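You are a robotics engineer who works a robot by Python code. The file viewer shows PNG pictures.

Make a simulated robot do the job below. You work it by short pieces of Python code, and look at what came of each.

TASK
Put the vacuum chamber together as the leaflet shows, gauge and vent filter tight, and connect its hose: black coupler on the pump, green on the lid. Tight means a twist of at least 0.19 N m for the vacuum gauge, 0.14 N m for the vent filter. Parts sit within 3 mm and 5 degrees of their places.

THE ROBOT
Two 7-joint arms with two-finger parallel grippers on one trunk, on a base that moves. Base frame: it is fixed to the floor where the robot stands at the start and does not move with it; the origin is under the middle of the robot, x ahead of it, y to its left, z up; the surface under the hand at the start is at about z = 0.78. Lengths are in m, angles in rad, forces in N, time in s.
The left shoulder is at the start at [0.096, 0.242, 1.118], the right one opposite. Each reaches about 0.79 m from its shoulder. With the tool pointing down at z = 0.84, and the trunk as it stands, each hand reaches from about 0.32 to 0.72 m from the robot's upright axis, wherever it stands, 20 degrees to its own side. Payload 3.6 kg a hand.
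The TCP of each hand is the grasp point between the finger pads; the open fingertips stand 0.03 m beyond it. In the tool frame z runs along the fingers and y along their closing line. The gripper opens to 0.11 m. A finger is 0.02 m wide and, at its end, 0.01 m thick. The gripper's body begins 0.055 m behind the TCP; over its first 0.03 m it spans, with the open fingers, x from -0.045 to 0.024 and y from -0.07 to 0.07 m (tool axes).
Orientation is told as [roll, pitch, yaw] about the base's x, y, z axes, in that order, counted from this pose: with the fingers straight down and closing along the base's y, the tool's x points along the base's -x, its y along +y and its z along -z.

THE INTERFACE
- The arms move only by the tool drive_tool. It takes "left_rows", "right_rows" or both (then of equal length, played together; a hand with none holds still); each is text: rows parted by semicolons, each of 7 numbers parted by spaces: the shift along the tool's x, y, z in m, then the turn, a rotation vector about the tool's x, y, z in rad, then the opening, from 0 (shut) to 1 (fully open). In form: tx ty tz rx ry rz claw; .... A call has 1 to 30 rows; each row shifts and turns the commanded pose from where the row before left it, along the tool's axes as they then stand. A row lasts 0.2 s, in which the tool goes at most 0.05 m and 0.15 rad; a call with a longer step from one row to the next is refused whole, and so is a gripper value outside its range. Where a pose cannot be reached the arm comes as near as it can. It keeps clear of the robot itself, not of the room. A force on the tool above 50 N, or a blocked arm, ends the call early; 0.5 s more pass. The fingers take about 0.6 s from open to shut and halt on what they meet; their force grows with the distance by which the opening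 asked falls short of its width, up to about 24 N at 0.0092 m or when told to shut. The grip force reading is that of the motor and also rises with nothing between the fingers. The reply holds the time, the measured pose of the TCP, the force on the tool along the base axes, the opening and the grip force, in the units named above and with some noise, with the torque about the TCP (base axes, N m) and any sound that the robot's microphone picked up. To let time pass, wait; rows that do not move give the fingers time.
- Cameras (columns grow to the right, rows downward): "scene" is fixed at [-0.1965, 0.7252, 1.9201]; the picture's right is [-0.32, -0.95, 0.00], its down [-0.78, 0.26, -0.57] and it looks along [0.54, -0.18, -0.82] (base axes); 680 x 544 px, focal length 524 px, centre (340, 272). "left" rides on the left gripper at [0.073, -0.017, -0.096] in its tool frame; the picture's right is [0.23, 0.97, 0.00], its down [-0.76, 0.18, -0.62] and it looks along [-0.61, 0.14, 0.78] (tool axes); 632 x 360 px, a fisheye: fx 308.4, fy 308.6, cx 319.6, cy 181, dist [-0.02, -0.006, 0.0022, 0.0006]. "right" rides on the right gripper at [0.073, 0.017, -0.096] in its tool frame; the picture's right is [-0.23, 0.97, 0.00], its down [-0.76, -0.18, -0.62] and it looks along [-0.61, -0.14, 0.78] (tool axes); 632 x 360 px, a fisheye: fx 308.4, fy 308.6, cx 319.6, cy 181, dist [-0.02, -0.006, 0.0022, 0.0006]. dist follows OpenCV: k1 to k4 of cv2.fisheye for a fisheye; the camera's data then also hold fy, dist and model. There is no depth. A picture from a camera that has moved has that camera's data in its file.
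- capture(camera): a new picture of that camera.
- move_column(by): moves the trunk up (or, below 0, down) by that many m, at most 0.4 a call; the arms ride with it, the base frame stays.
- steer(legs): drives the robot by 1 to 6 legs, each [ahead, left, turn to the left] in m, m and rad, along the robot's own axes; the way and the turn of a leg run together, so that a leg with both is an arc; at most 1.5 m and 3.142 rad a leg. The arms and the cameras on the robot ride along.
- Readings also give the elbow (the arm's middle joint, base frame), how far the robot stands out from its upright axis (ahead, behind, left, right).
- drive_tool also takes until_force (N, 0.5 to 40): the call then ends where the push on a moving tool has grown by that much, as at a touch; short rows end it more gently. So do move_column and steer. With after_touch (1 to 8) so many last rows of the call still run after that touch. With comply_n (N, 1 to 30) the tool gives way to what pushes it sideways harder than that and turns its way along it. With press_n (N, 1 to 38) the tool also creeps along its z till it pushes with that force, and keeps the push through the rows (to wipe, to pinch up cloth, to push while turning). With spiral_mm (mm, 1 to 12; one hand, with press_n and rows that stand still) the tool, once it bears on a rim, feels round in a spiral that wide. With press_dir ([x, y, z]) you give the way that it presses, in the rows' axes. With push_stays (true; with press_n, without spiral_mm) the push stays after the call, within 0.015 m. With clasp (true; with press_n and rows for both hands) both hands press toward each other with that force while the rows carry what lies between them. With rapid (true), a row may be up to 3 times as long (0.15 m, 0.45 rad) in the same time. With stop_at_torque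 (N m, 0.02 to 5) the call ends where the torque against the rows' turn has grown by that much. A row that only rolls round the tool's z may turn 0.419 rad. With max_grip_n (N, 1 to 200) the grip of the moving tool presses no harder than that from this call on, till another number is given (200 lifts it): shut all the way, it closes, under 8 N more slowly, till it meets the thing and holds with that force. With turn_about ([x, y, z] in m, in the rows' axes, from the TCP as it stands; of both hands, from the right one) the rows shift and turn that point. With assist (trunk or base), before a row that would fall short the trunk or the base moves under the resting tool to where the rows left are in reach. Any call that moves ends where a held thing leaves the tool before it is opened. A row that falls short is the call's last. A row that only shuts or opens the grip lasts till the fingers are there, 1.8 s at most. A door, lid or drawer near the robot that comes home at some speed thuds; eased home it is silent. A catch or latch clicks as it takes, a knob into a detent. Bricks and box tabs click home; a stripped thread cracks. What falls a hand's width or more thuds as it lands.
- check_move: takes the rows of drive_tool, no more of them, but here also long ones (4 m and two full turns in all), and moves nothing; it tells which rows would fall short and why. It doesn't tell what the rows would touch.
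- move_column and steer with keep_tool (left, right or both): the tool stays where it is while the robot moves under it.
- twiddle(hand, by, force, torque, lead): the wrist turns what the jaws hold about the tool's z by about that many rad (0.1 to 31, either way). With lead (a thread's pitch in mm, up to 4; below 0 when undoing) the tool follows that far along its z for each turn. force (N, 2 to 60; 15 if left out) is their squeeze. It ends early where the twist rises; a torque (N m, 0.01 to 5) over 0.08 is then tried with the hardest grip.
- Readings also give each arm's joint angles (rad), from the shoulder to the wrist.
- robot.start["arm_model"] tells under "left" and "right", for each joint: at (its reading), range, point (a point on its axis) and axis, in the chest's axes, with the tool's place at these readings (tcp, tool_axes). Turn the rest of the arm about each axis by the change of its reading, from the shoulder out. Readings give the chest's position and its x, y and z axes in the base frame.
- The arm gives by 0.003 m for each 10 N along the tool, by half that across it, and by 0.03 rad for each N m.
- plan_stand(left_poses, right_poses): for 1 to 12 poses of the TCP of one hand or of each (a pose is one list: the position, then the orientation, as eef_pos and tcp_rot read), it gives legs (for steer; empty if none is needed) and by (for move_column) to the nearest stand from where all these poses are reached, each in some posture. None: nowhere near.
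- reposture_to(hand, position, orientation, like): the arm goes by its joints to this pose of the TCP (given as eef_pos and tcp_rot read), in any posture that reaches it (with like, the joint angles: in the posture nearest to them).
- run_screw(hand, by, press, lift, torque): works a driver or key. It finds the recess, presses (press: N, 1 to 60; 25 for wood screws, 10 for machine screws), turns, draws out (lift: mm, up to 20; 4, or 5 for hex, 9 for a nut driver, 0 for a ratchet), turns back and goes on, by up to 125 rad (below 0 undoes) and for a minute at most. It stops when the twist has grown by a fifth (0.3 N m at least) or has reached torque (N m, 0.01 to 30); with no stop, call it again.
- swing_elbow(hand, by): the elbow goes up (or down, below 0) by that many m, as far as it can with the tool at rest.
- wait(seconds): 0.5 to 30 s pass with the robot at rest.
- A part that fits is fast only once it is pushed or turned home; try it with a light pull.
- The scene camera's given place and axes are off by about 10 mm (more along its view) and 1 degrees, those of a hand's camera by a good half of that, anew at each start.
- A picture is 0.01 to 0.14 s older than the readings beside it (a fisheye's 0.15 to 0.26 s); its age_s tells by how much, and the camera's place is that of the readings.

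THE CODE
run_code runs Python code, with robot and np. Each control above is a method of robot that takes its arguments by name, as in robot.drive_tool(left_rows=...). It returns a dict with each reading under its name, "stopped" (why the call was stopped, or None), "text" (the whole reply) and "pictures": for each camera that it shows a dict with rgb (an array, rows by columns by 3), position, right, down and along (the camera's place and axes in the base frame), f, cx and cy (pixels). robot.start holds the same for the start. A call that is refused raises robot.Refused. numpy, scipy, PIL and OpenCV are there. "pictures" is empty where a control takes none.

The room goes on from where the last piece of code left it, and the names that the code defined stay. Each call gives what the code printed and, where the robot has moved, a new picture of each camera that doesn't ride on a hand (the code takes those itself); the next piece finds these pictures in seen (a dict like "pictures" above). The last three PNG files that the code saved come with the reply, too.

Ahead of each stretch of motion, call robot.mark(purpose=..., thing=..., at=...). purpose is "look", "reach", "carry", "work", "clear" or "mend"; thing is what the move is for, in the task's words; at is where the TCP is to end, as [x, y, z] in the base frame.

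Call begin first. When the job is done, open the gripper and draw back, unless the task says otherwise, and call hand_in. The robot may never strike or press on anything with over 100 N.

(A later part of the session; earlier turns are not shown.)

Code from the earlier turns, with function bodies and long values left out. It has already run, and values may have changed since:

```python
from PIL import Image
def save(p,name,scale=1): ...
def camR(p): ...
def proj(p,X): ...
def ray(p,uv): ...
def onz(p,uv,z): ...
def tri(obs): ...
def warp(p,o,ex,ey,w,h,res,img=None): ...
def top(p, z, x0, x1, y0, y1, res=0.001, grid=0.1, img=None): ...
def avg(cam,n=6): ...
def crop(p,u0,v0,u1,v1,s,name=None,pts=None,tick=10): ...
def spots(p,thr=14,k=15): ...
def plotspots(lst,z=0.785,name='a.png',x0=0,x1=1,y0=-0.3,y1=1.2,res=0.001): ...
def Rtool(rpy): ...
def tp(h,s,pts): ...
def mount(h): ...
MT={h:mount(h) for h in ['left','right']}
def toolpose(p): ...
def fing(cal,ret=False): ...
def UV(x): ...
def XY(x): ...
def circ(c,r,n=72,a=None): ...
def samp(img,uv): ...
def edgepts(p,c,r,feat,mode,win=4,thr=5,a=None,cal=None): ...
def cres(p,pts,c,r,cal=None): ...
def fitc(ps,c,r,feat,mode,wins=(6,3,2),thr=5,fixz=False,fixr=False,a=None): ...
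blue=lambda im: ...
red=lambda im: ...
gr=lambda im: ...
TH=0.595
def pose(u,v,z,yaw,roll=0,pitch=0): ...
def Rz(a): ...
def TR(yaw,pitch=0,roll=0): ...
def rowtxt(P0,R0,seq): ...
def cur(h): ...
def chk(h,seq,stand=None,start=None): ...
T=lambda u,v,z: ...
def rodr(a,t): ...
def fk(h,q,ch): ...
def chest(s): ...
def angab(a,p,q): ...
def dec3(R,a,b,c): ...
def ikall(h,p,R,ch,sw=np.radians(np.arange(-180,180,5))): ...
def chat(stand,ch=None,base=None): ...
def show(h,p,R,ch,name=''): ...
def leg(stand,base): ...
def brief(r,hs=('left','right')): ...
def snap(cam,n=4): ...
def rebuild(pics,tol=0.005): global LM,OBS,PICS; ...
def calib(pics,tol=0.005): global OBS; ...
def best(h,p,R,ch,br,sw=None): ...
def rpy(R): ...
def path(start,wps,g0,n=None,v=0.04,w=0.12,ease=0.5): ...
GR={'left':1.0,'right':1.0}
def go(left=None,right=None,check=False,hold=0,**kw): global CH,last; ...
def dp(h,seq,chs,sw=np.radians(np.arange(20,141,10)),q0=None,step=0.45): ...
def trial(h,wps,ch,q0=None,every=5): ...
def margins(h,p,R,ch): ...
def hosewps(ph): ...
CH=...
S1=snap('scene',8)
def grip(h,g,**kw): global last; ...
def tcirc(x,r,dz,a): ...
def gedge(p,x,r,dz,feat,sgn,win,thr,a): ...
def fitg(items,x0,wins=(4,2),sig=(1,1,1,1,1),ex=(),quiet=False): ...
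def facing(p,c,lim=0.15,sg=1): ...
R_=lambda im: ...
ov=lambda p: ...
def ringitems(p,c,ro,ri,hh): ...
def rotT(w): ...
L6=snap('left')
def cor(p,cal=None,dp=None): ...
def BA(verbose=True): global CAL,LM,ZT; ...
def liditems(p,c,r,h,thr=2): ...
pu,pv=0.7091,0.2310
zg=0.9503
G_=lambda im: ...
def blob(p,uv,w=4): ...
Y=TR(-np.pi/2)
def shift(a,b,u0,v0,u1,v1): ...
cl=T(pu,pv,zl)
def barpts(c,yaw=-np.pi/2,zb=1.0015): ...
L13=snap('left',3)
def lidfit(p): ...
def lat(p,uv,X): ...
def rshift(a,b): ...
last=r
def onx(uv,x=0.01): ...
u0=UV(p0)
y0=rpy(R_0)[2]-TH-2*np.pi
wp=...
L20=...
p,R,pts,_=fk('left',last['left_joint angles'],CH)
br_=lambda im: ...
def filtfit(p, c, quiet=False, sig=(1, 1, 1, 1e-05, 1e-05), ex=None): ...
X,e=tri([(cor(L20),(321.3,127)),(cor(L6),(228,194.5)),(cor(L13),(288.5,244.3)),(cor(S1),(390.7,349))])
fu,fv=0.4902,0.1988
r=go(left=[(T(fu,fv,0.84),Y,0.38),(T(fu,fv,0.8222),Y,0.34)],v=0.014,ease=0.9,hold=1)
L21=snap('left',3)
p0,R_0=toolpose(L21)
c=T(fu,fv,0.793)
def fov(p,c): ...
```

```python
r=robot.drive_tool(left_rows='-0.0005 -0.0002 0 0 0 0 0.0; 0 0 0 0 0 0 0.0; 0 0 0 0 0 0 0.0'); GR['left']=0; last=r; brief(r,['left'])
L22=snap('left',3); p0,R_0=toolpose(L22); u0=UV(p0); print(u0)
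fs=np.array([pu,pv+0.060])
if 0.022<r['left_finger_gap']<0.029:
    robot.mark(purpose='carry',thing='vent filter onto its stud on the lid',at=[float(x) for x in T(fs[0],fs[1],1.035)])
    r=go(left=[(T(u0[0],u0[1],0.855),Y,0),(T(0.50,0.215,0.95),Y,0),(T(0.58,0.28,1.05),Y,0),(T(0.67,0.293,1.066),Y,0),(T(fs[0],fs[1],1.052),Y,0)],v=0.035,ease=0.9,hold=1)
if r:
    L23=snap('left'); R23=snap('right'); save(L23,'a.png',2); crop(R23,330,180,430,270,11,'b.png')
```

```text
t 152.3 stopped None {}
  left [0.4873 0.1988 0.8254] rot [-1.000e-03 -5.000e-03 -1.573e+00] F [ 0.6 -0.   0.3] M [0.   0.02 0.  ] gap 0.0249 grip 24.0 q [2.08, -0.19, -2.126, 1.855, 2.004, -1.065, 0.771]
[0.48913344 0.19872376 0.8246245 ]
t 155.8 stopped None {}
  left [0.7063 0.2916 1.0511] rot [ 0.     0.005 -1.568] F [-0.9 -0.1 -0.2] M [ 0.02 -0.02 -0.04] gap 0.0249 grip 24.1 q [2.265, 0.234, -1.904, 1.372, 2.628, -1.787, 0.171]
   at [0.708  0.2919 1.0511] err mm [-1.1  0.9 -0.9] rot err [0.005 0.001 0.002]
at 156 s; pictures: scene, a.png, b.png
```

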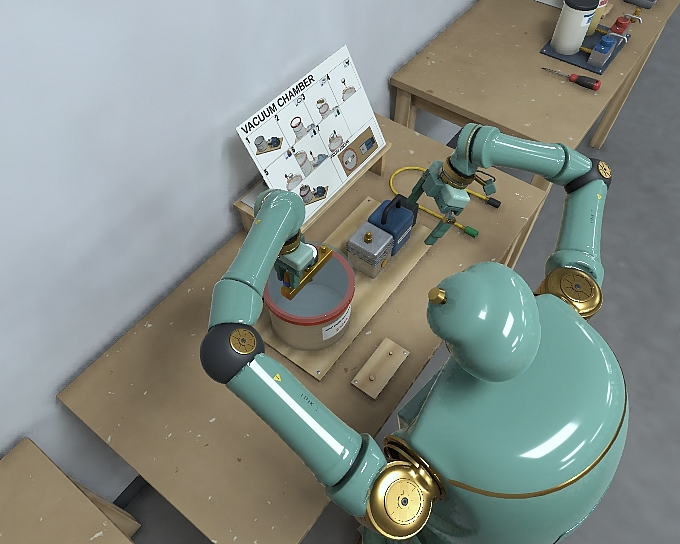

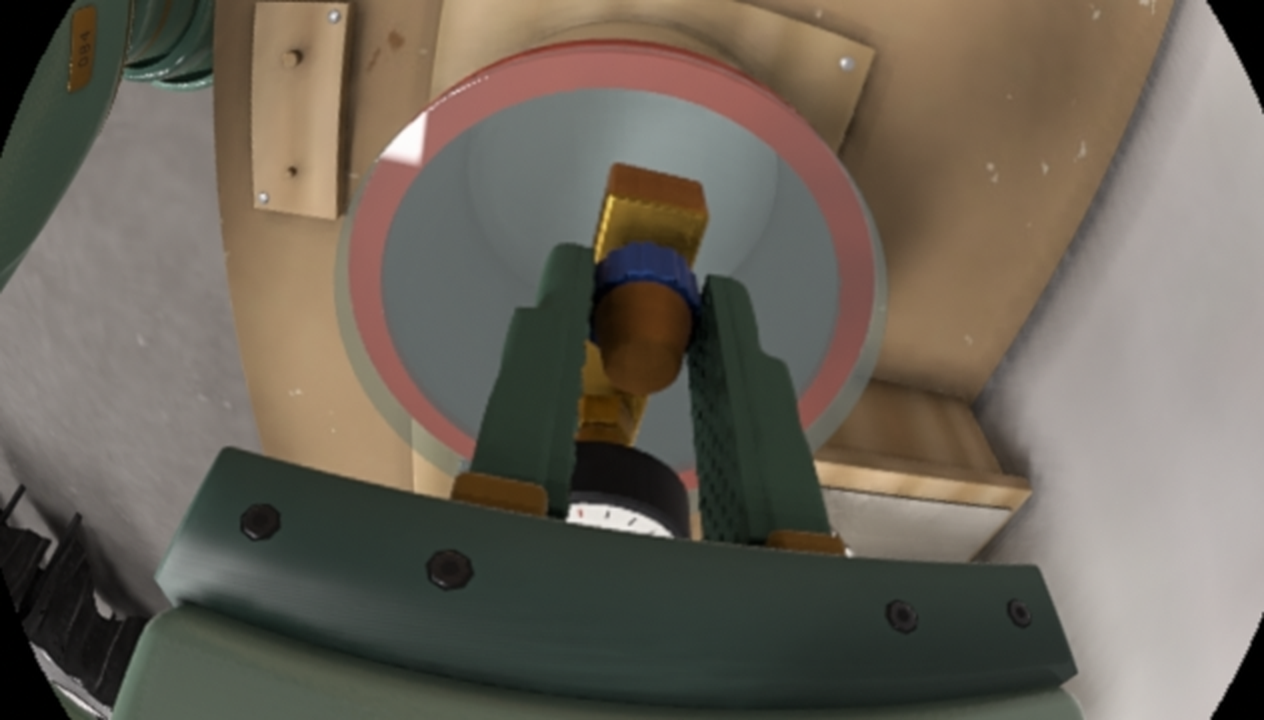

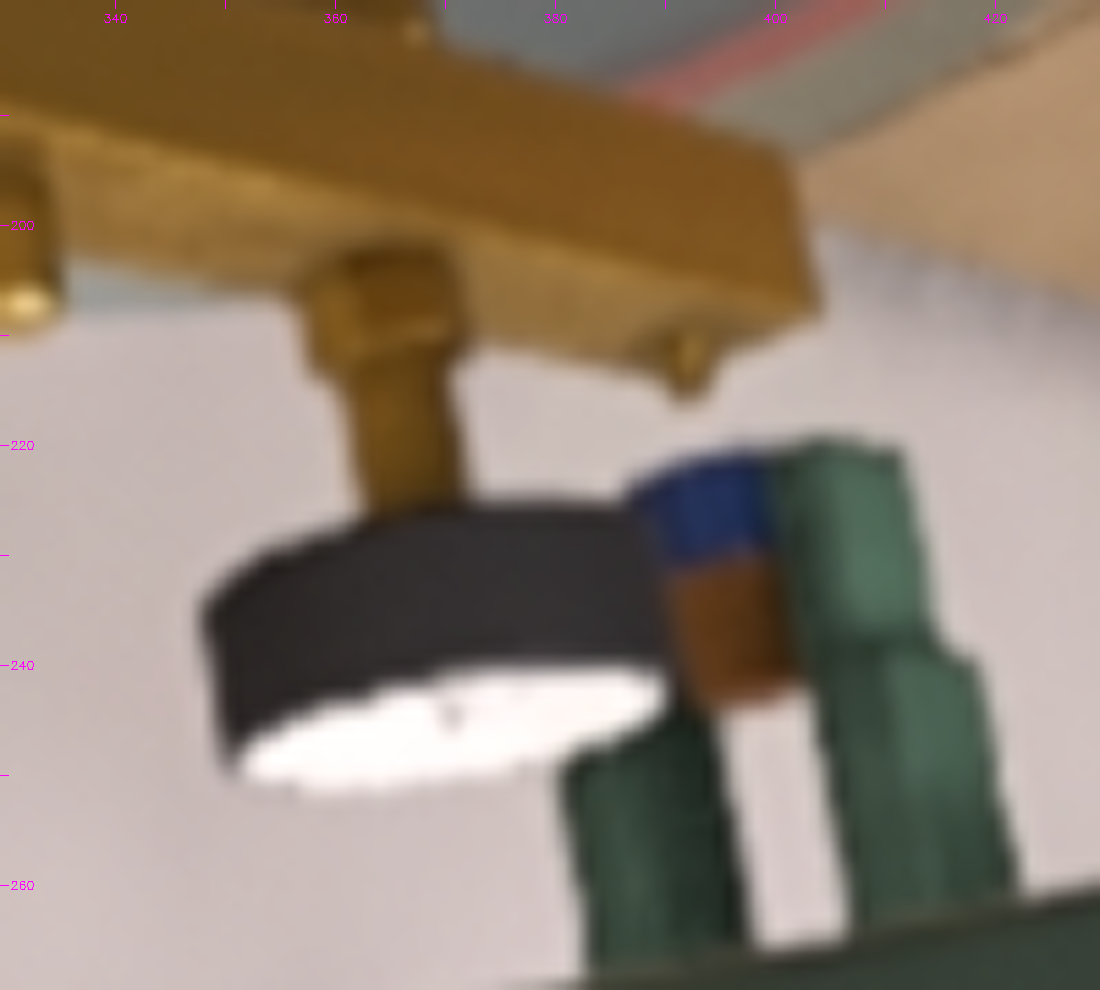

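```python
p0,R_0=toolpose(L23); xa=lidfit(L23)
xg,_=fitg([(L23,0.0932,0,red,1,4,facing(L23,cl,-0.1,1)),(L23,0.1082,0,red,-1,4,facing(L23,cl,-0.3,-1))],np.r_[T(pu,pv,zg),0,0],wins=(4,2),sig=(1,1,1,1e-5,1e-5))
# filter in the tool frame
Lt=dict(MT['left']); Lt['rgb']=L23['rgb']
cF=p0+R_0@[0,0,0.031]
print('tool',UV(p0),'filter guess',UV(cF))
pts=np.vstack([proj(cor(L23),barpts([pu,pv])[:8]),proj(cor(L23),np.vstack([circ(cF,0.013,40),circ(cF+[0,0,0.0135],0.013,40),circ(cF+[0,0,0.031],0.0075,30)]))])
q=dict(L23); q['rgb']=np.clip(L23['rgb']*1.6,0,255).astype(np.uint8)
crop(q,280,70,370,205,10,'a.png',tick=5,pts=pts)
for n,uv in [('stud',(392.2,214.5)),('cone top',(398.3,243.3))]: print(n,lat(R23,uv,T(fs[0],fs[1],1)))
crop(R23,375,200,415,250,22,'b.png',tick=5,pts=proj(cor(R23),np.vstack([barpts([pu,pv]),circ(cF,0.013,20),circ(cF+[0,0,0.0135],0.013,20),circ(cF+[0,0,0.031],0.0075,20)])))
```

```text
c [0.709  0.2306 0.9634] tilt [-0.  0.] ex [] [(90, 0.74), (88, 0.45), (85, 0.08)]
c [0.709  0.2305 0.9487] tilt [0. 0.] ex [] [(80, 0.11), (51, 0.12)]
tool [0.70804004 0.29191853 1.05109526] filter guess [0.70801917 0.29208614 1.02009572]
stud (np.float64(0.00016999419232420628), array([ 0.82823445, -0.56038174, -0.        ]))
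cone top (np.float64(-0.0005116636297284647), array([ 0.82912823, -0.55905847, -0.        ]))
at 156 s; pictures: a.png, b.png
```

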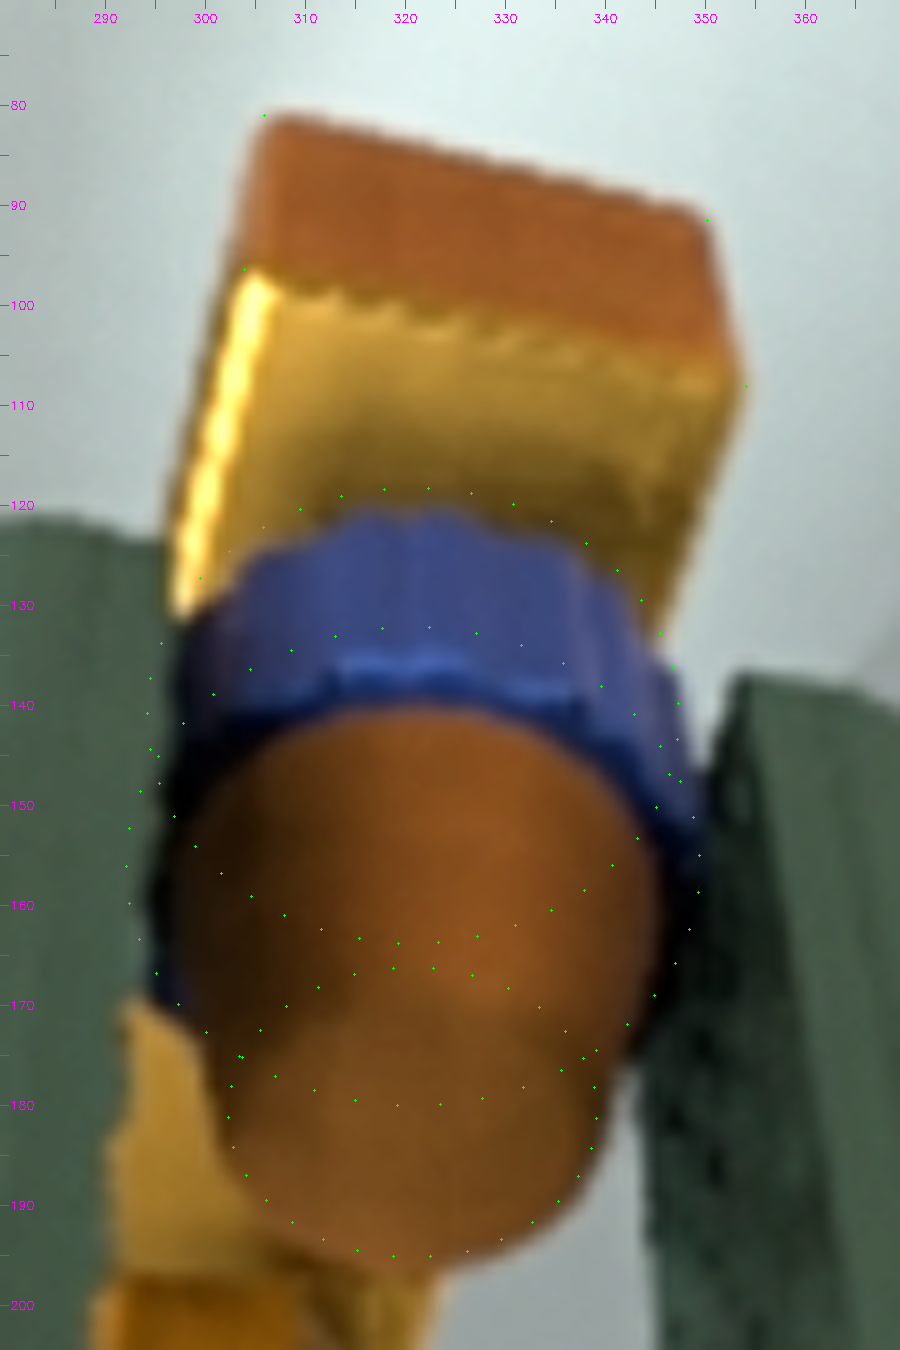

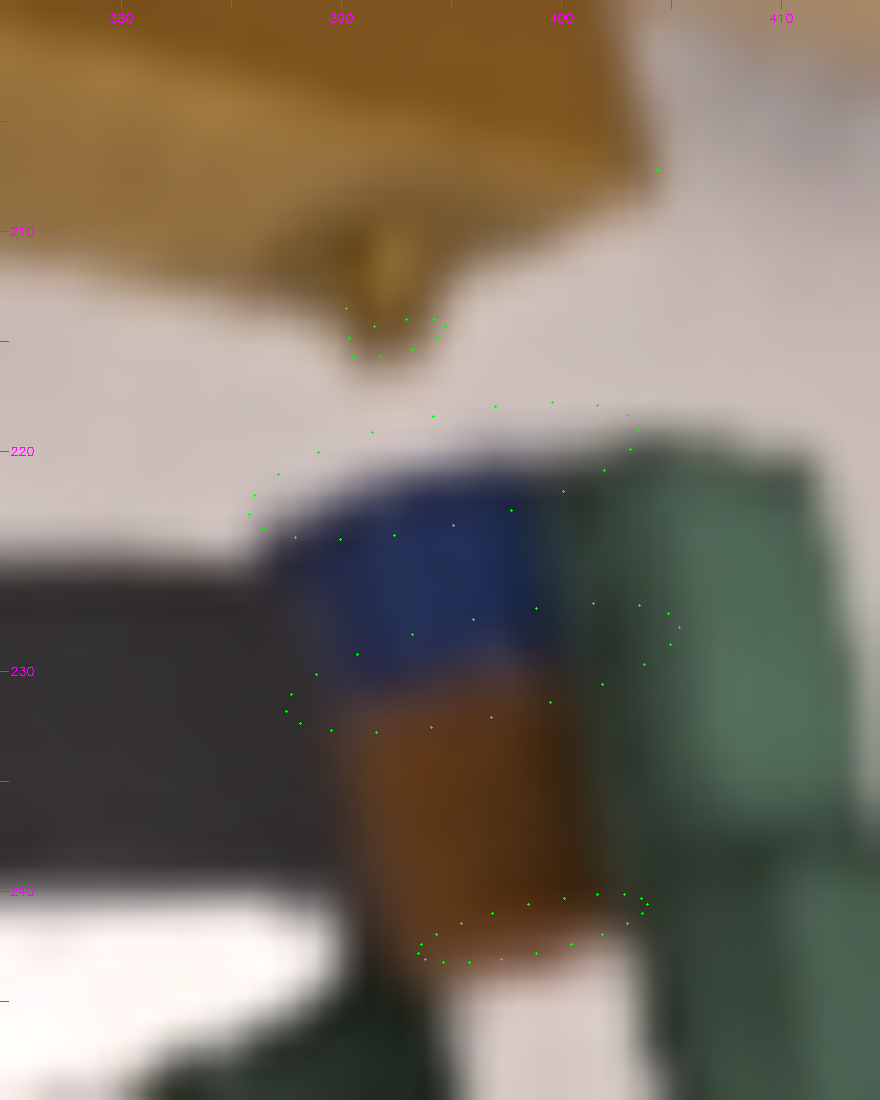

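```python
R1_=rotT([-0.004,-0.001,0])@R_0
seq=[(p0+XY([0.0008,-0.0006,-dz]),R1_,0) for dz in (0.004,0.007,0.0095,0.0115,0.013,0.0145,0.016,0.0175,0.019,0.0205,0.022)]
r=robot.drive_tool(left_rows=rowtxt(p0,R_0,seq),until_force=4); last=r; brief(r,['left'])
L24=snap('left'); R24=snap('right'); p1,R_1=toolpose(L24); print(UV(p1)); xa=lidfit(L24); print('filter rel lid',UV(p1+R_1@[0,0,0.0285]-xa[:3]))
crop(R24,375,195,415,245,22,'b.png',tick=5)
q=dict(L24); q['rgb']=np.clip(L24['rgb']*1.6,0,255).astype(np.uint8)
crop(q,280,70,370,205,8,'a.png',tick=5,pts=proj(cor(L24),barpts(UV(xa[:3]))[:8]))
```

```text
t 158.1 stopped stopped in row 9 (left hand): the force on the tool changed by as much as was asked; the commanded pose now lies on the row's line, as far along as the tool got {}
  left [0.7069 0.29   1.0369] rot [ 0.    -0.002 -1.566] F [-0.5 -1.7 -0.8] M [-0.04  0.06  0.03] gap 0.0249 grip 24.2 q [2.239, 0.241, -1.901, 1.391, 2.585, -1.752, 0.169]
[0.70906417 0.29024527 1.03746433]
c [0.7095 0.2302 0.964 ] tilt [0. 0.] ex [] [(92, 0.86), (96, 0.54), (85, 0.11)]
filter rel lid [-0.00034244  0.05993516  0.04495053]
at 158 s; pictures: scene, b.png, a.png
```

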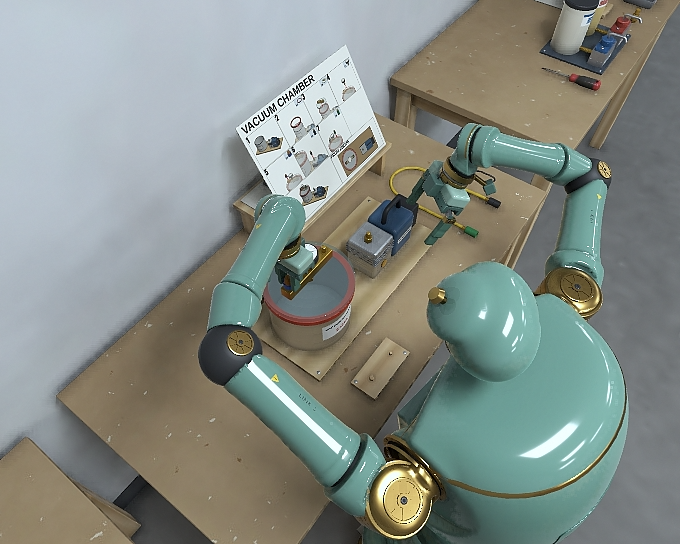

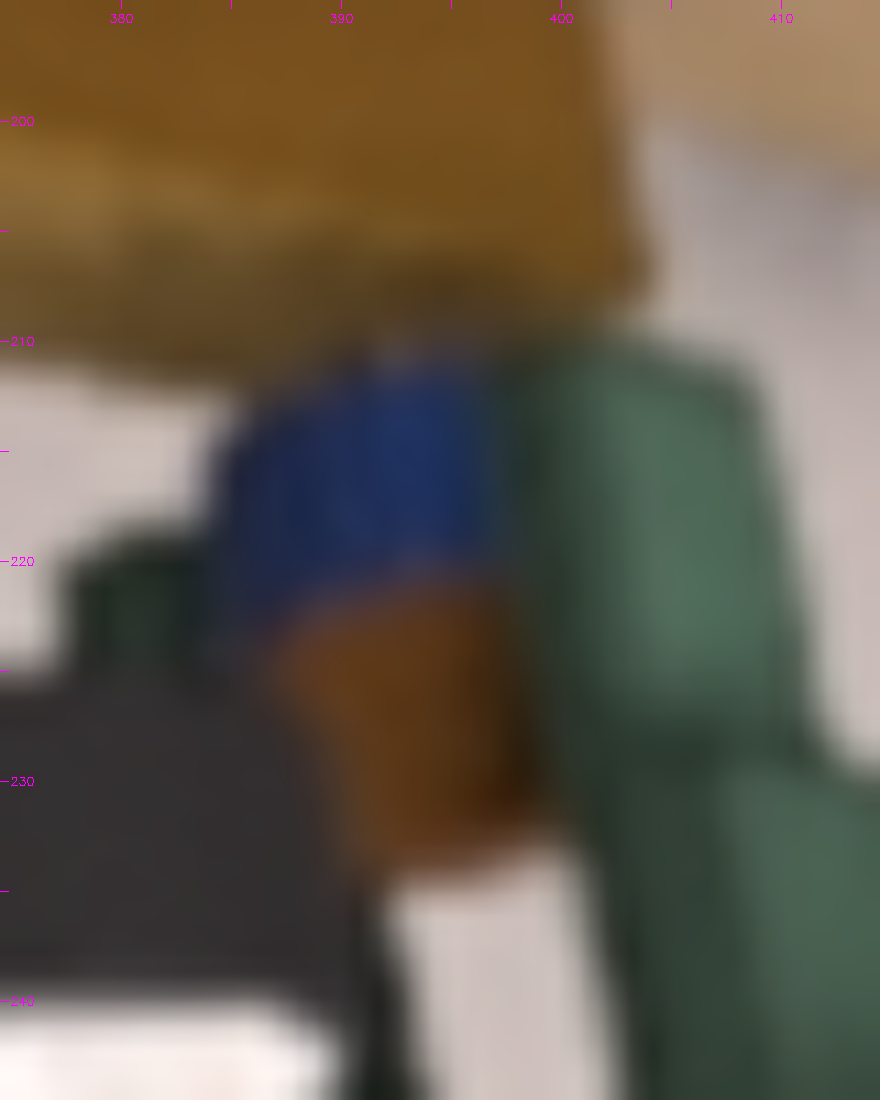

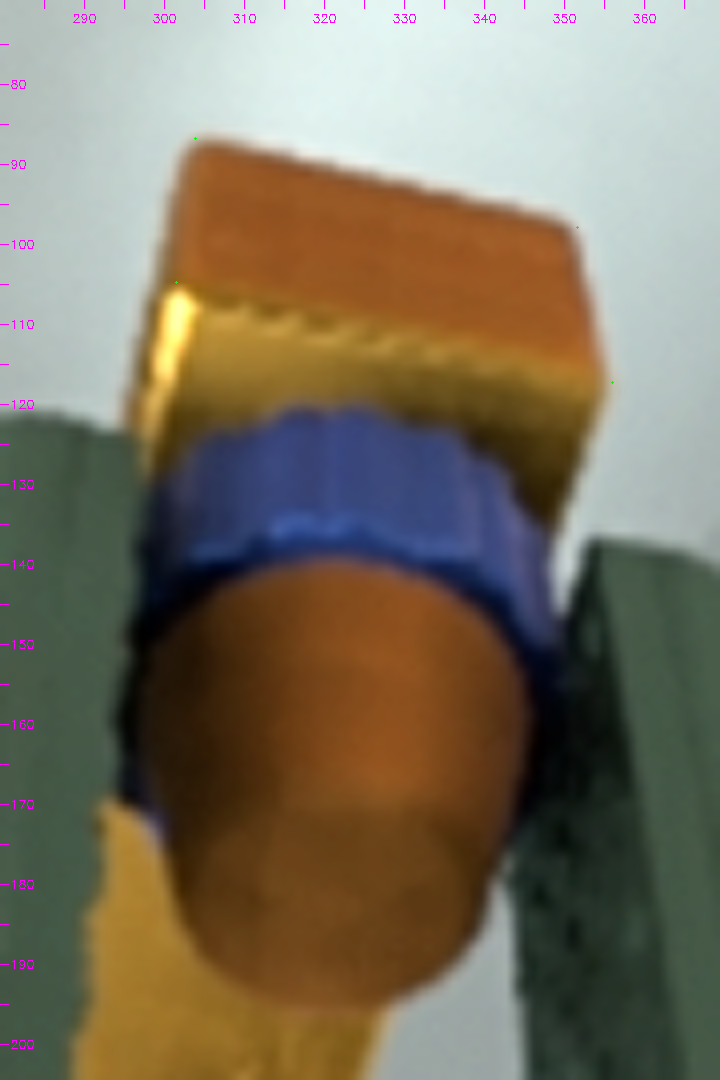

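```python
robot.mark(purpose='work',thing='vent filter: screw on tight',at=[float(x) for x in T(fs[0],fs[1],1.031)])
r=robot.drive_tool(left_rows='0 0 0 0 0 0 0; '*3+'0 0 0 0 0 0.15 0; 0 0 0 0 0 0.25 0; 0 0 0 0 0 0.25 0; 0 0 0 0 0 0.2 0; 0 0 0 0 0 0 0; 0 0 0 0 0 0 0',press_n=4,stop_at_torque=0.15); last=r; brief(r,['left']); print(UV(r['left_mean force']))
L25=snap('left'); R25=snap('right'); p1,R_1=toolpose(L25); print(UV(p1),UV(R_1[:,2])); xa=lidfit(L25); print('filter rel lid',UV(p1+R_1@[0,0,0.0285]-xa[:3]))
crop(R25,375,195,415,245,22,'b.png',tick=5); save(L25,'a.png',2)
```

```text
t 160.0 stopped None {}
  left [0.7068 0.2901 1.0367] rot [ 2.000e-03 -1.000e-03 -2.419e+00] F [ 0.8 -1.4  4.5] M [0.   0.02 0.04] gap 0.0249 grip 23.6 q [2.091, 0.272, -1.679, 1.388, 2.505, -1.953, -0.529]
[ 1.42199131 -0.91413386  3.12      ]
[0.70699333 0.29067623 1.03779047] [ 0.00107825 -0.00223859 -0.99999691]
c [0.7065 0.2308 0.9644] tilt [0. 0.] ex [] [(111, 0.89), (101, 0.5), (70, 0.15)]
filter rel lid [0.00052999 0.0598207  0.04490589]
at 160 s; pictures: scene, b.png, a.png
```

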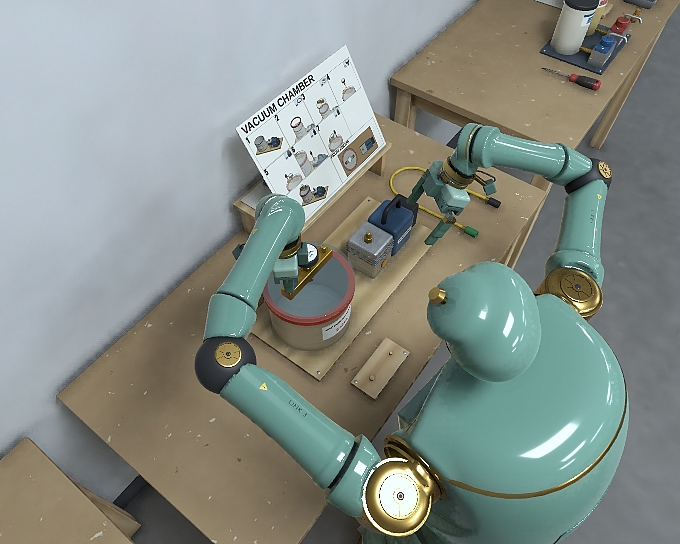

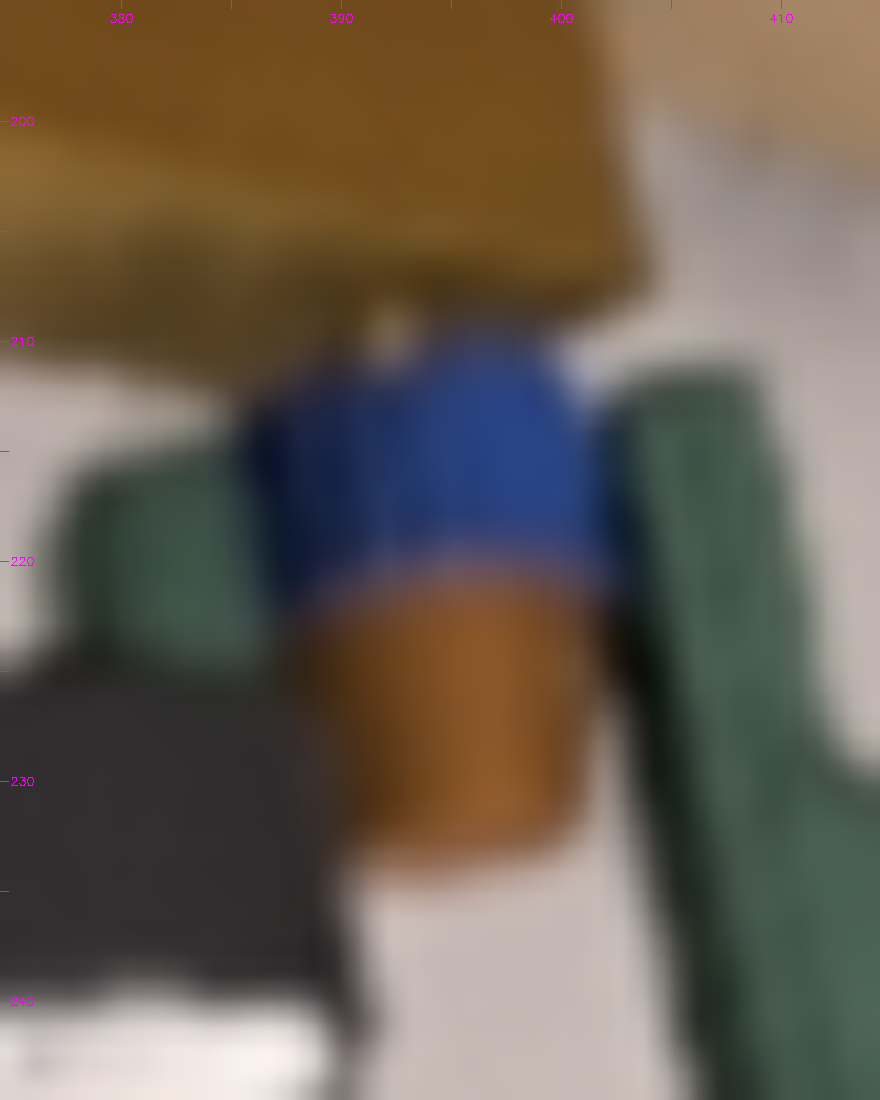

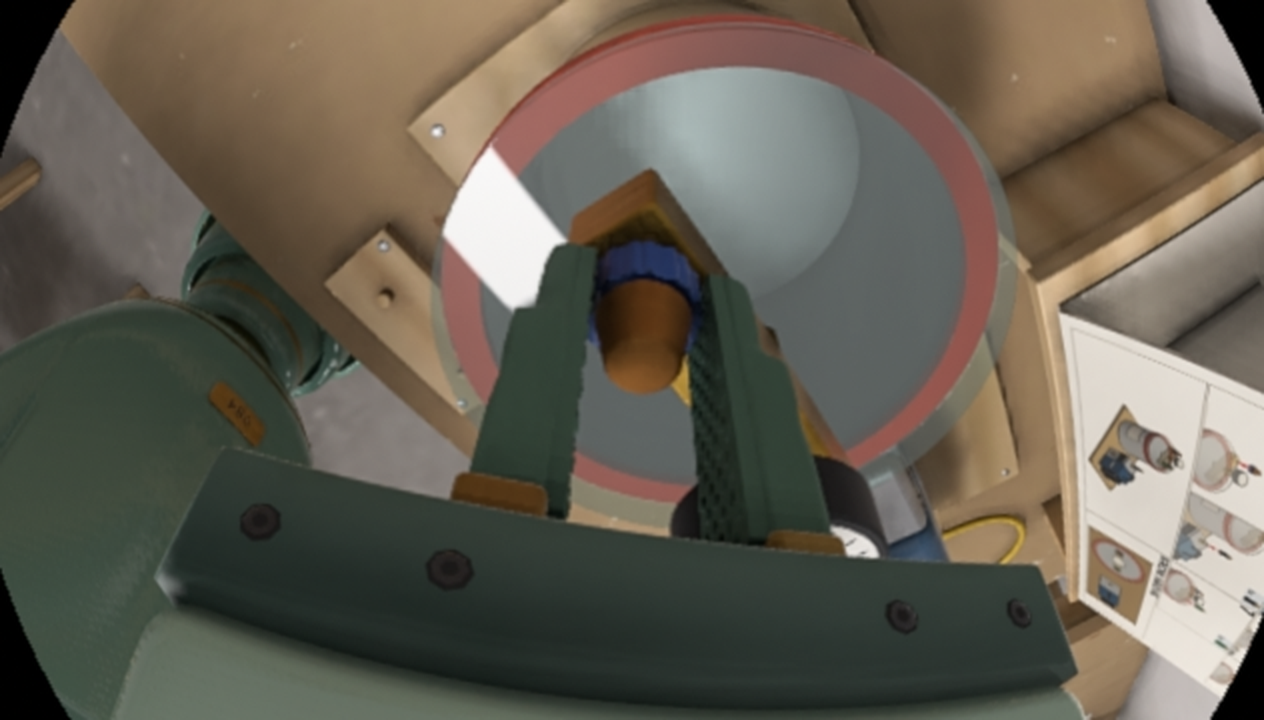

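```python
r=robot.drive_tool(left_rows='0 0 -0.0012 0 0 0 0; 0 0 -0.001 0 0 0 0; 0 0 0 0 0 0 0; 0 0 0 0 0 0 0; 0 0 0 0 0 0 0'); last=r; brief(r,['left']); print(UV(r['left_mean force']))
R26=snap('right'); print('filter',shift(R25,R26,384,205,404,238),'gauge',shift(R25,R26,345,215,380,255))
```

```text
t 161.1 stopped None {}
  left [0.7068 0.2901 1.0367] rot [ 2.000e-03 -1.000e-03 -2.419e+00] F [ 1.7 -0.  -4.4] M [-0.02 -0.06 -0.01] gap 0.0249 grip 23.8 q [2.093, 0.272, -1.679, 1.389, 2.505, -1.953, -0.525]
[ 1.52247713 -0.42668888 -3.67      ]
filter [ 0.19 -0.04] gauge [0.29 0.08]
at 161 s; pictures: scene
```

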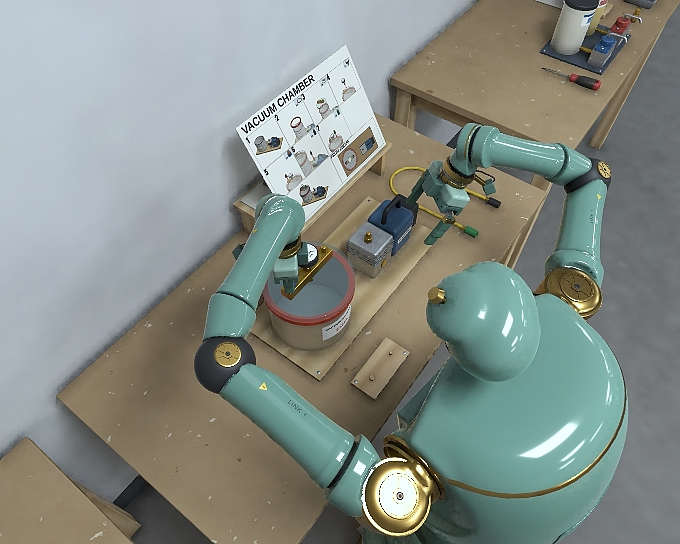

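```python
def fheight():
    q=snap('right',3); return q,shift(R25,q,345,215,380,255)
def back(first=np.zeros(3),g=0.205):
    rows=['0 0 0 0 0 0 0.30']+['%.5f %.5f %.5f 0 0 -0.3 0.30'%tuple(first) if np.any(first) else '0 0 0 0 0 -0.3 0.30']+['0 0 0 0 0 %.3f 0.30'%a for a in (-0.41,-0.41,-0.41,-0.17,0)]+['0 0 0 0 0 0 %.3f'%g]
    if np.any(first): rows=rows[:1]+['%.5f %.5f %.5f 0 0 -0.1 0.30'%tuple(first)]+['0 0 0 0 0 %.3f 0.30'%a for a in (-0.41,-0.41,-0.41,-0.37,0)]+rows[-1:]
    return robot.drive_tool(left_rows='; '.join(rows))
def fwd(g=0.205,lead=0.001,tq=0.10):
    return robot.drive_tool(left_rows='; '.join('0 0 %.6f 0 0 %.3f %.3f'%(lead*a/2/np.pi,a,g) for a in (0.25,0.4,0.4,0.4,0.25)),stop_at_torque=tq)
def line(r): return 't %.1f yaw %.3f z %.4f F %s Mz %.2f gap %.4f grip %.1f %s'%(r['t'],r['left_tcp_rot'][2]-TH,r['left_eef_pos'][2],np.round(UV(r['left_contact_force']),1),r['left_ft_torque'][2],r['left_finger_gap'],r['left_gripper_force'],r['stopped'])
nst=0
for i in range(4):
    r=back(XY([0.0005,-0.0001,-0.0011])@R_1 if i==0 else np.zeros(3)); print('back',line(r))
    r=fwd(); print('fwd ',line(r)); nst+=1; last=r
    if r['stopped']: break
R27=snap('right'); L27=snap('left'); print('filter',shift(R25,R27,388,212,402,238),'gauge',shift(R25,R27,345,215,380,255))
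a=crop(R25,375,195,415,245,15,tick=5);b=crop(R27,375,195,415,245,15,tick=5); Image.fromarray(np.hstack([a,b])).save('b.png')
a=crop(L25,280,90,370,205,7,tick=5);b=crop(L27,280,90,370,205,7,tick=5); Image.fromarray(np.hstack([a,b])).save('a.png')
```

```text
back t 163.9 yaw -0.721 z 1.0372 F [ 2.9 -0.4  1.6] Mz -0.01 gap 0.0264 grip 9.0 None
fwd  t 165.4 yaw -2.417 z 1.0370 F [-1.4  1.   1.6] Mz 0.00 gap 0.0264 grip 9.6 None
back t 167.7 yaw -0.717 z 1.0355 F [-0.1 -0.  -0.6] Mz -0.02 gap 0.0264 grip 9.8 None
fwd  t 169.1 yaw -2.422 z 1.0353 F [-0.6 -1.5  1.4] Mz 0.01 gap 0.0264 grip 10.3 None
back t 171.5 yaw -0.710 z 1.0352 F [0.6 1.6 1.4] Mz 0.03 gap 0.0255 grip 7.8 None
fwd  t 172.9 yaw -2.419 z 1.0354 F [-0.1 -3.  -0.4] Mz 0.03 gap 0.0254 grip 7.5 None
back t 175.2 yaw -0.713 z 1.0366 F [-2.  -2.5 -0.8] Mz -0.02 gap 0.0262 grip 8.7 None
fwd  t 176.6 yaw -2.420 z 1.0354 F [ 2.9 -0.3  0.8] Mz 0.01 gap 0.0262 grip 8.4 None
filter [ 0.19 -0.7 ] gauge [0.51 0.33]
at 177 s; pictures: scene, b.png, a.png
```

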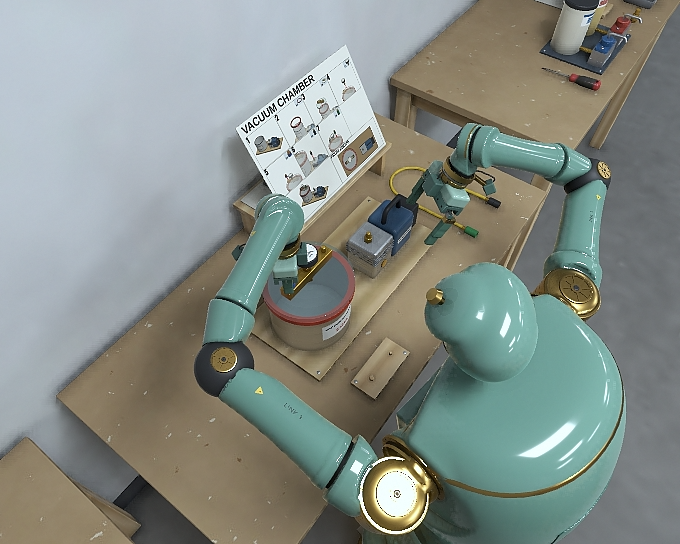

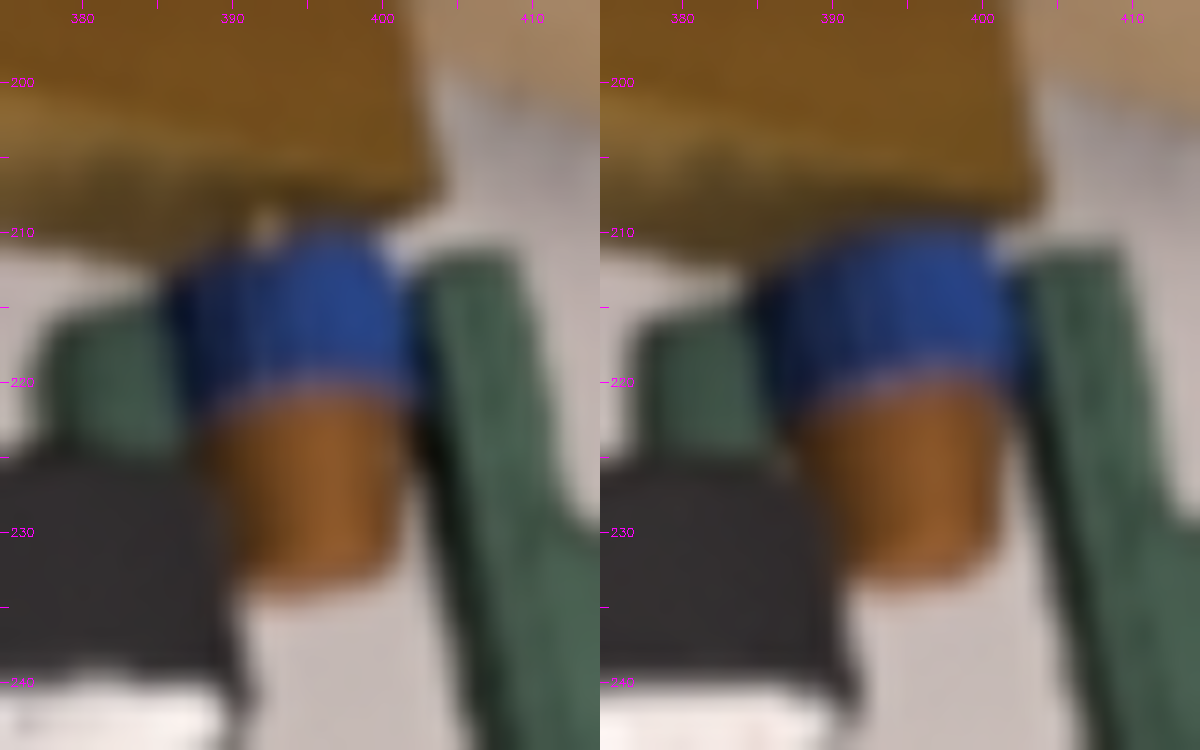

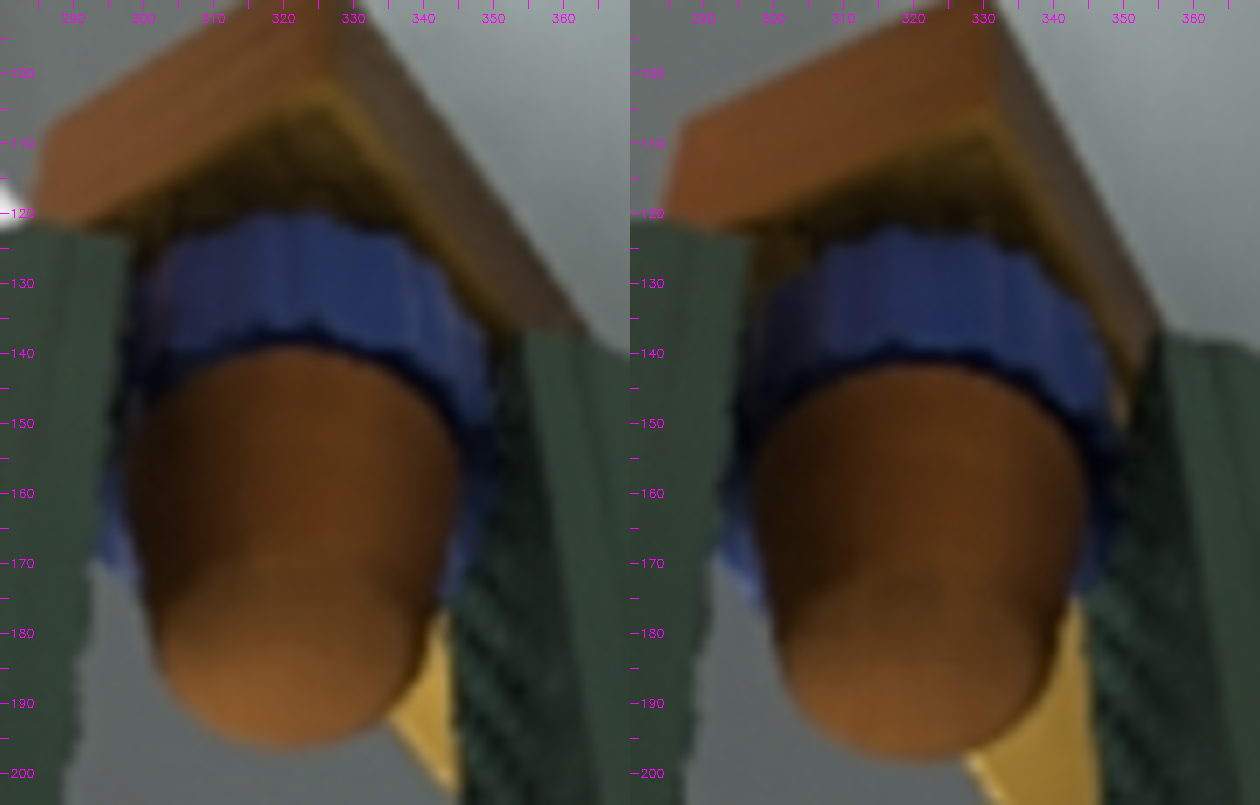

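```python
for i in range(10):
    r=back(); 
    if r['stopped']: print('back',line(r)); last=r; break
    r=fwd(); print('fwd ',line(r)); nst+=1; last=r
    if r['stopped'] or r['left_ft_torque'][2]>0.09: break
R28=snap('right'); L28=snap('left'); print(nst,'filter',shift(R27,R28,388,212,402,238),'gauge',shift(R27,R28,345,215,380,255))
a=crop(R25,375,195,415,245,15,tick=5);b=crop(R28,375,195,415,245,15,tick=5); Image.fromarray(np.hstack([a,b])).save('b.png')
a=crop(L25,280,90,370,205,7,tick=5);b=crop(L28,280,90,370,205,7,tick=5); Image.fromarray(np.hstack([a,b])).save('a.png')
```

```text
fwd  t 180.6 yaw -2.419 z 1.0358 F [-2.5  0.6 -0.6] Mz 0.03 gap 0.0262 grip 10.5 None
fwd  t 184.9 yaw -2.415 z 1.0354 F [-1.   1.7  0.8] Mz 0.02 gap 0.0257 grip 7.5 None
fwd  t 189.3 yaw -2.416 z 1.0347 F [-2.1 -3.1  0.8] Mz -0.01 gap 0.0264 grip 9.1 None
fwd  t 192.8 yaw -2.418 z 1.0344 F [-2.9  0.4 -0.2] Mz 0.04 gap 0.0263 grip 9.7 None
fwd  t 196.7 yaw -2.416 z 1.0347 F [-0.8 -1.3  1. ] Mz 0.03 gap 0.0255 grip 7.8 None
fwd  t 200.4 yaw -2.420 z 1.0327 F [-3.3  0.1  0.7] Mz 0.04 gap 0.0261 grip 9.1 None
fwd  t 204.1 yaw -2.419 z 1.0329 F [1.5 0.9 0.6] Mz 0.07 gap 0.0265 grip 9.9 None
fwd  t 208.3 yaw -2.416 z 1.0324 F [-2.5  1.6  0.8] Mz 0.00 gap 0.0254 grip 7.3 None
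fwd  t 212.0 yaw -2.420 z 1.0318 F [-3.5 -1.   0.7] Mz 0.02 gap 0.0262 grip 8.7 None
fwd  t 216.1 yaw -2.420 z 1.0321 F [-0.9  3.   0. ] Mz 0.05 gap 0.0262 grip 10.4 None
14 filter [-0.66 -2.62] gauge [-0.27 -0.36]
at 216 s; pictures: scene, b.png, a.png
```

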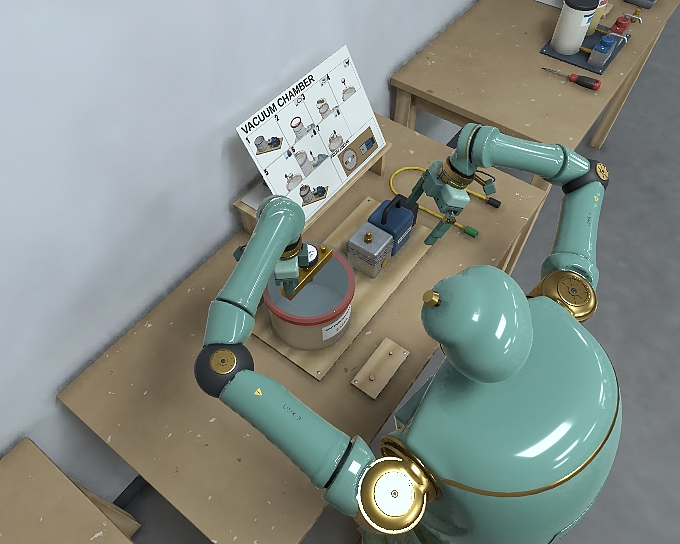

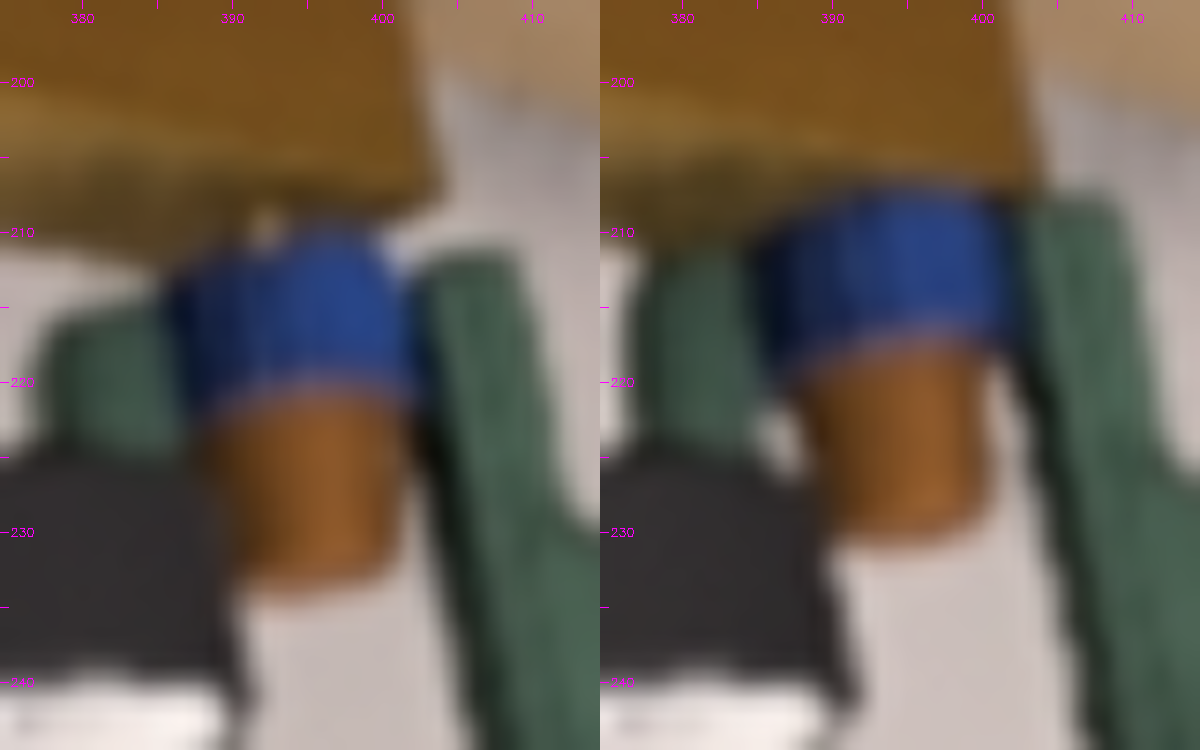

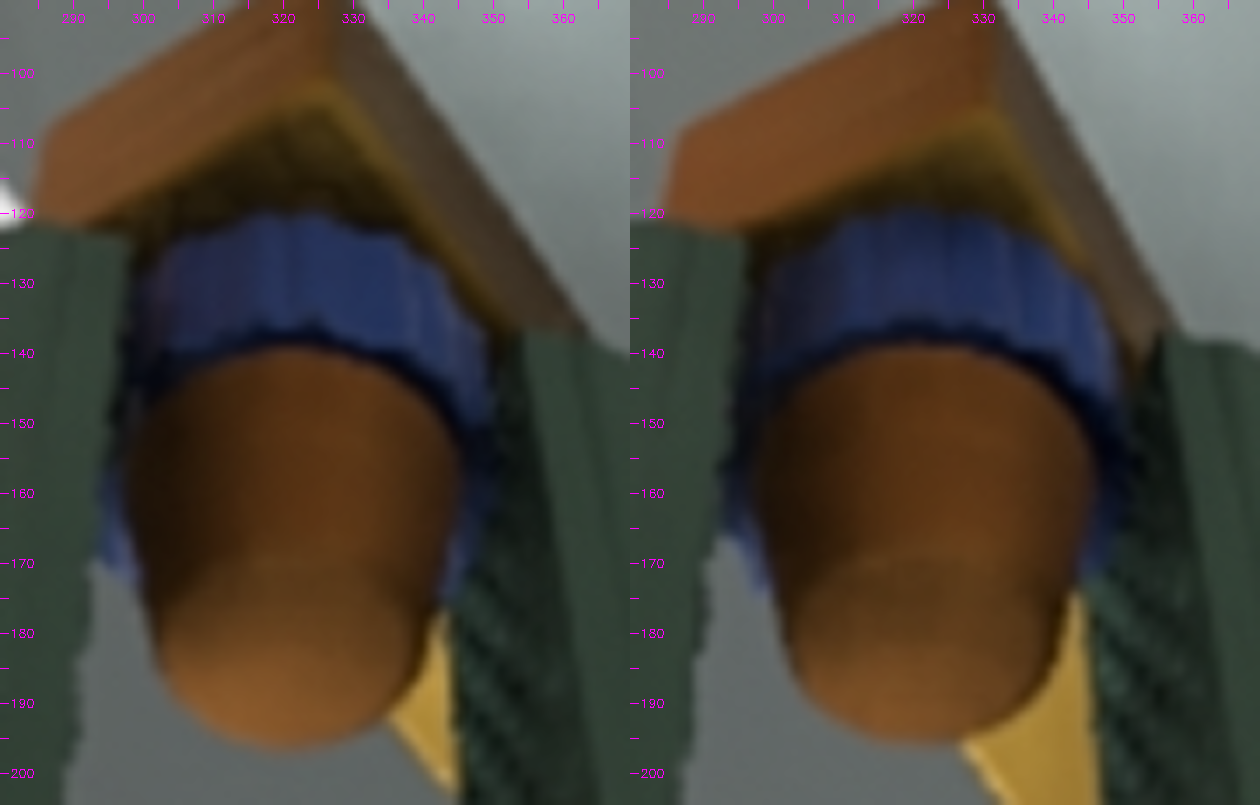

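```python
print(last['chest position'],last['chest axes'],last['trunk travel left (down, up)'],last['left_joint angles'])
for i in range(6):
    r=back(); 
    if r['stopped']: print('back',line(r)); last=r; break
    r=fwd(); print('fwd ',line(r)); nst+=1; last=r
    if r['stopped'] or r['left_ft_torque'][2]>0.09: break
R29=snap('right'); L29=snap('left'); print(nst,'filter',shift(R28,R29,388,208,402,236),'gauge',shift(R28,R29,345,215,380,255))
a=crop(R28,375,195,415,245,15,tick=5);b=crop(R29,375,195,415,245,15,tick=5); Image.fromarray(np.hstack([a,b])).save('b.png')
a=crop(L28,280,90,370,205,7,tick=5);b=crop(L29,280,90,370,205,7,tick=5); Image.fromarray(np.hstack([a,b])).save('a.png')
```

```text
[0.0286, 0.3885, 1.1101] [[0.8783, 0.4215, -0.2256], [-0.4327, 0.9016, -0.0002], [0.2033, 0.0978, 0.9742]] [-0.227, 0.536] [2.039, 0.276, -1.545, 1.403, 2.503, -2.107, -0.408]
fwd  t 219.5 yaw -1.371 z 1.0325 F [ 2.  -1.3  0.2] Mz -0.14 gap 0.0257 grip 7.8 stopped in row 4 (left hand): the torque grew by the amount asked; the commanded pose is now the measured one
15 filter [-2.03  1.97] gauge [0.69 0.03]
at 220 s; pictures: scene, b.png, a.png
```

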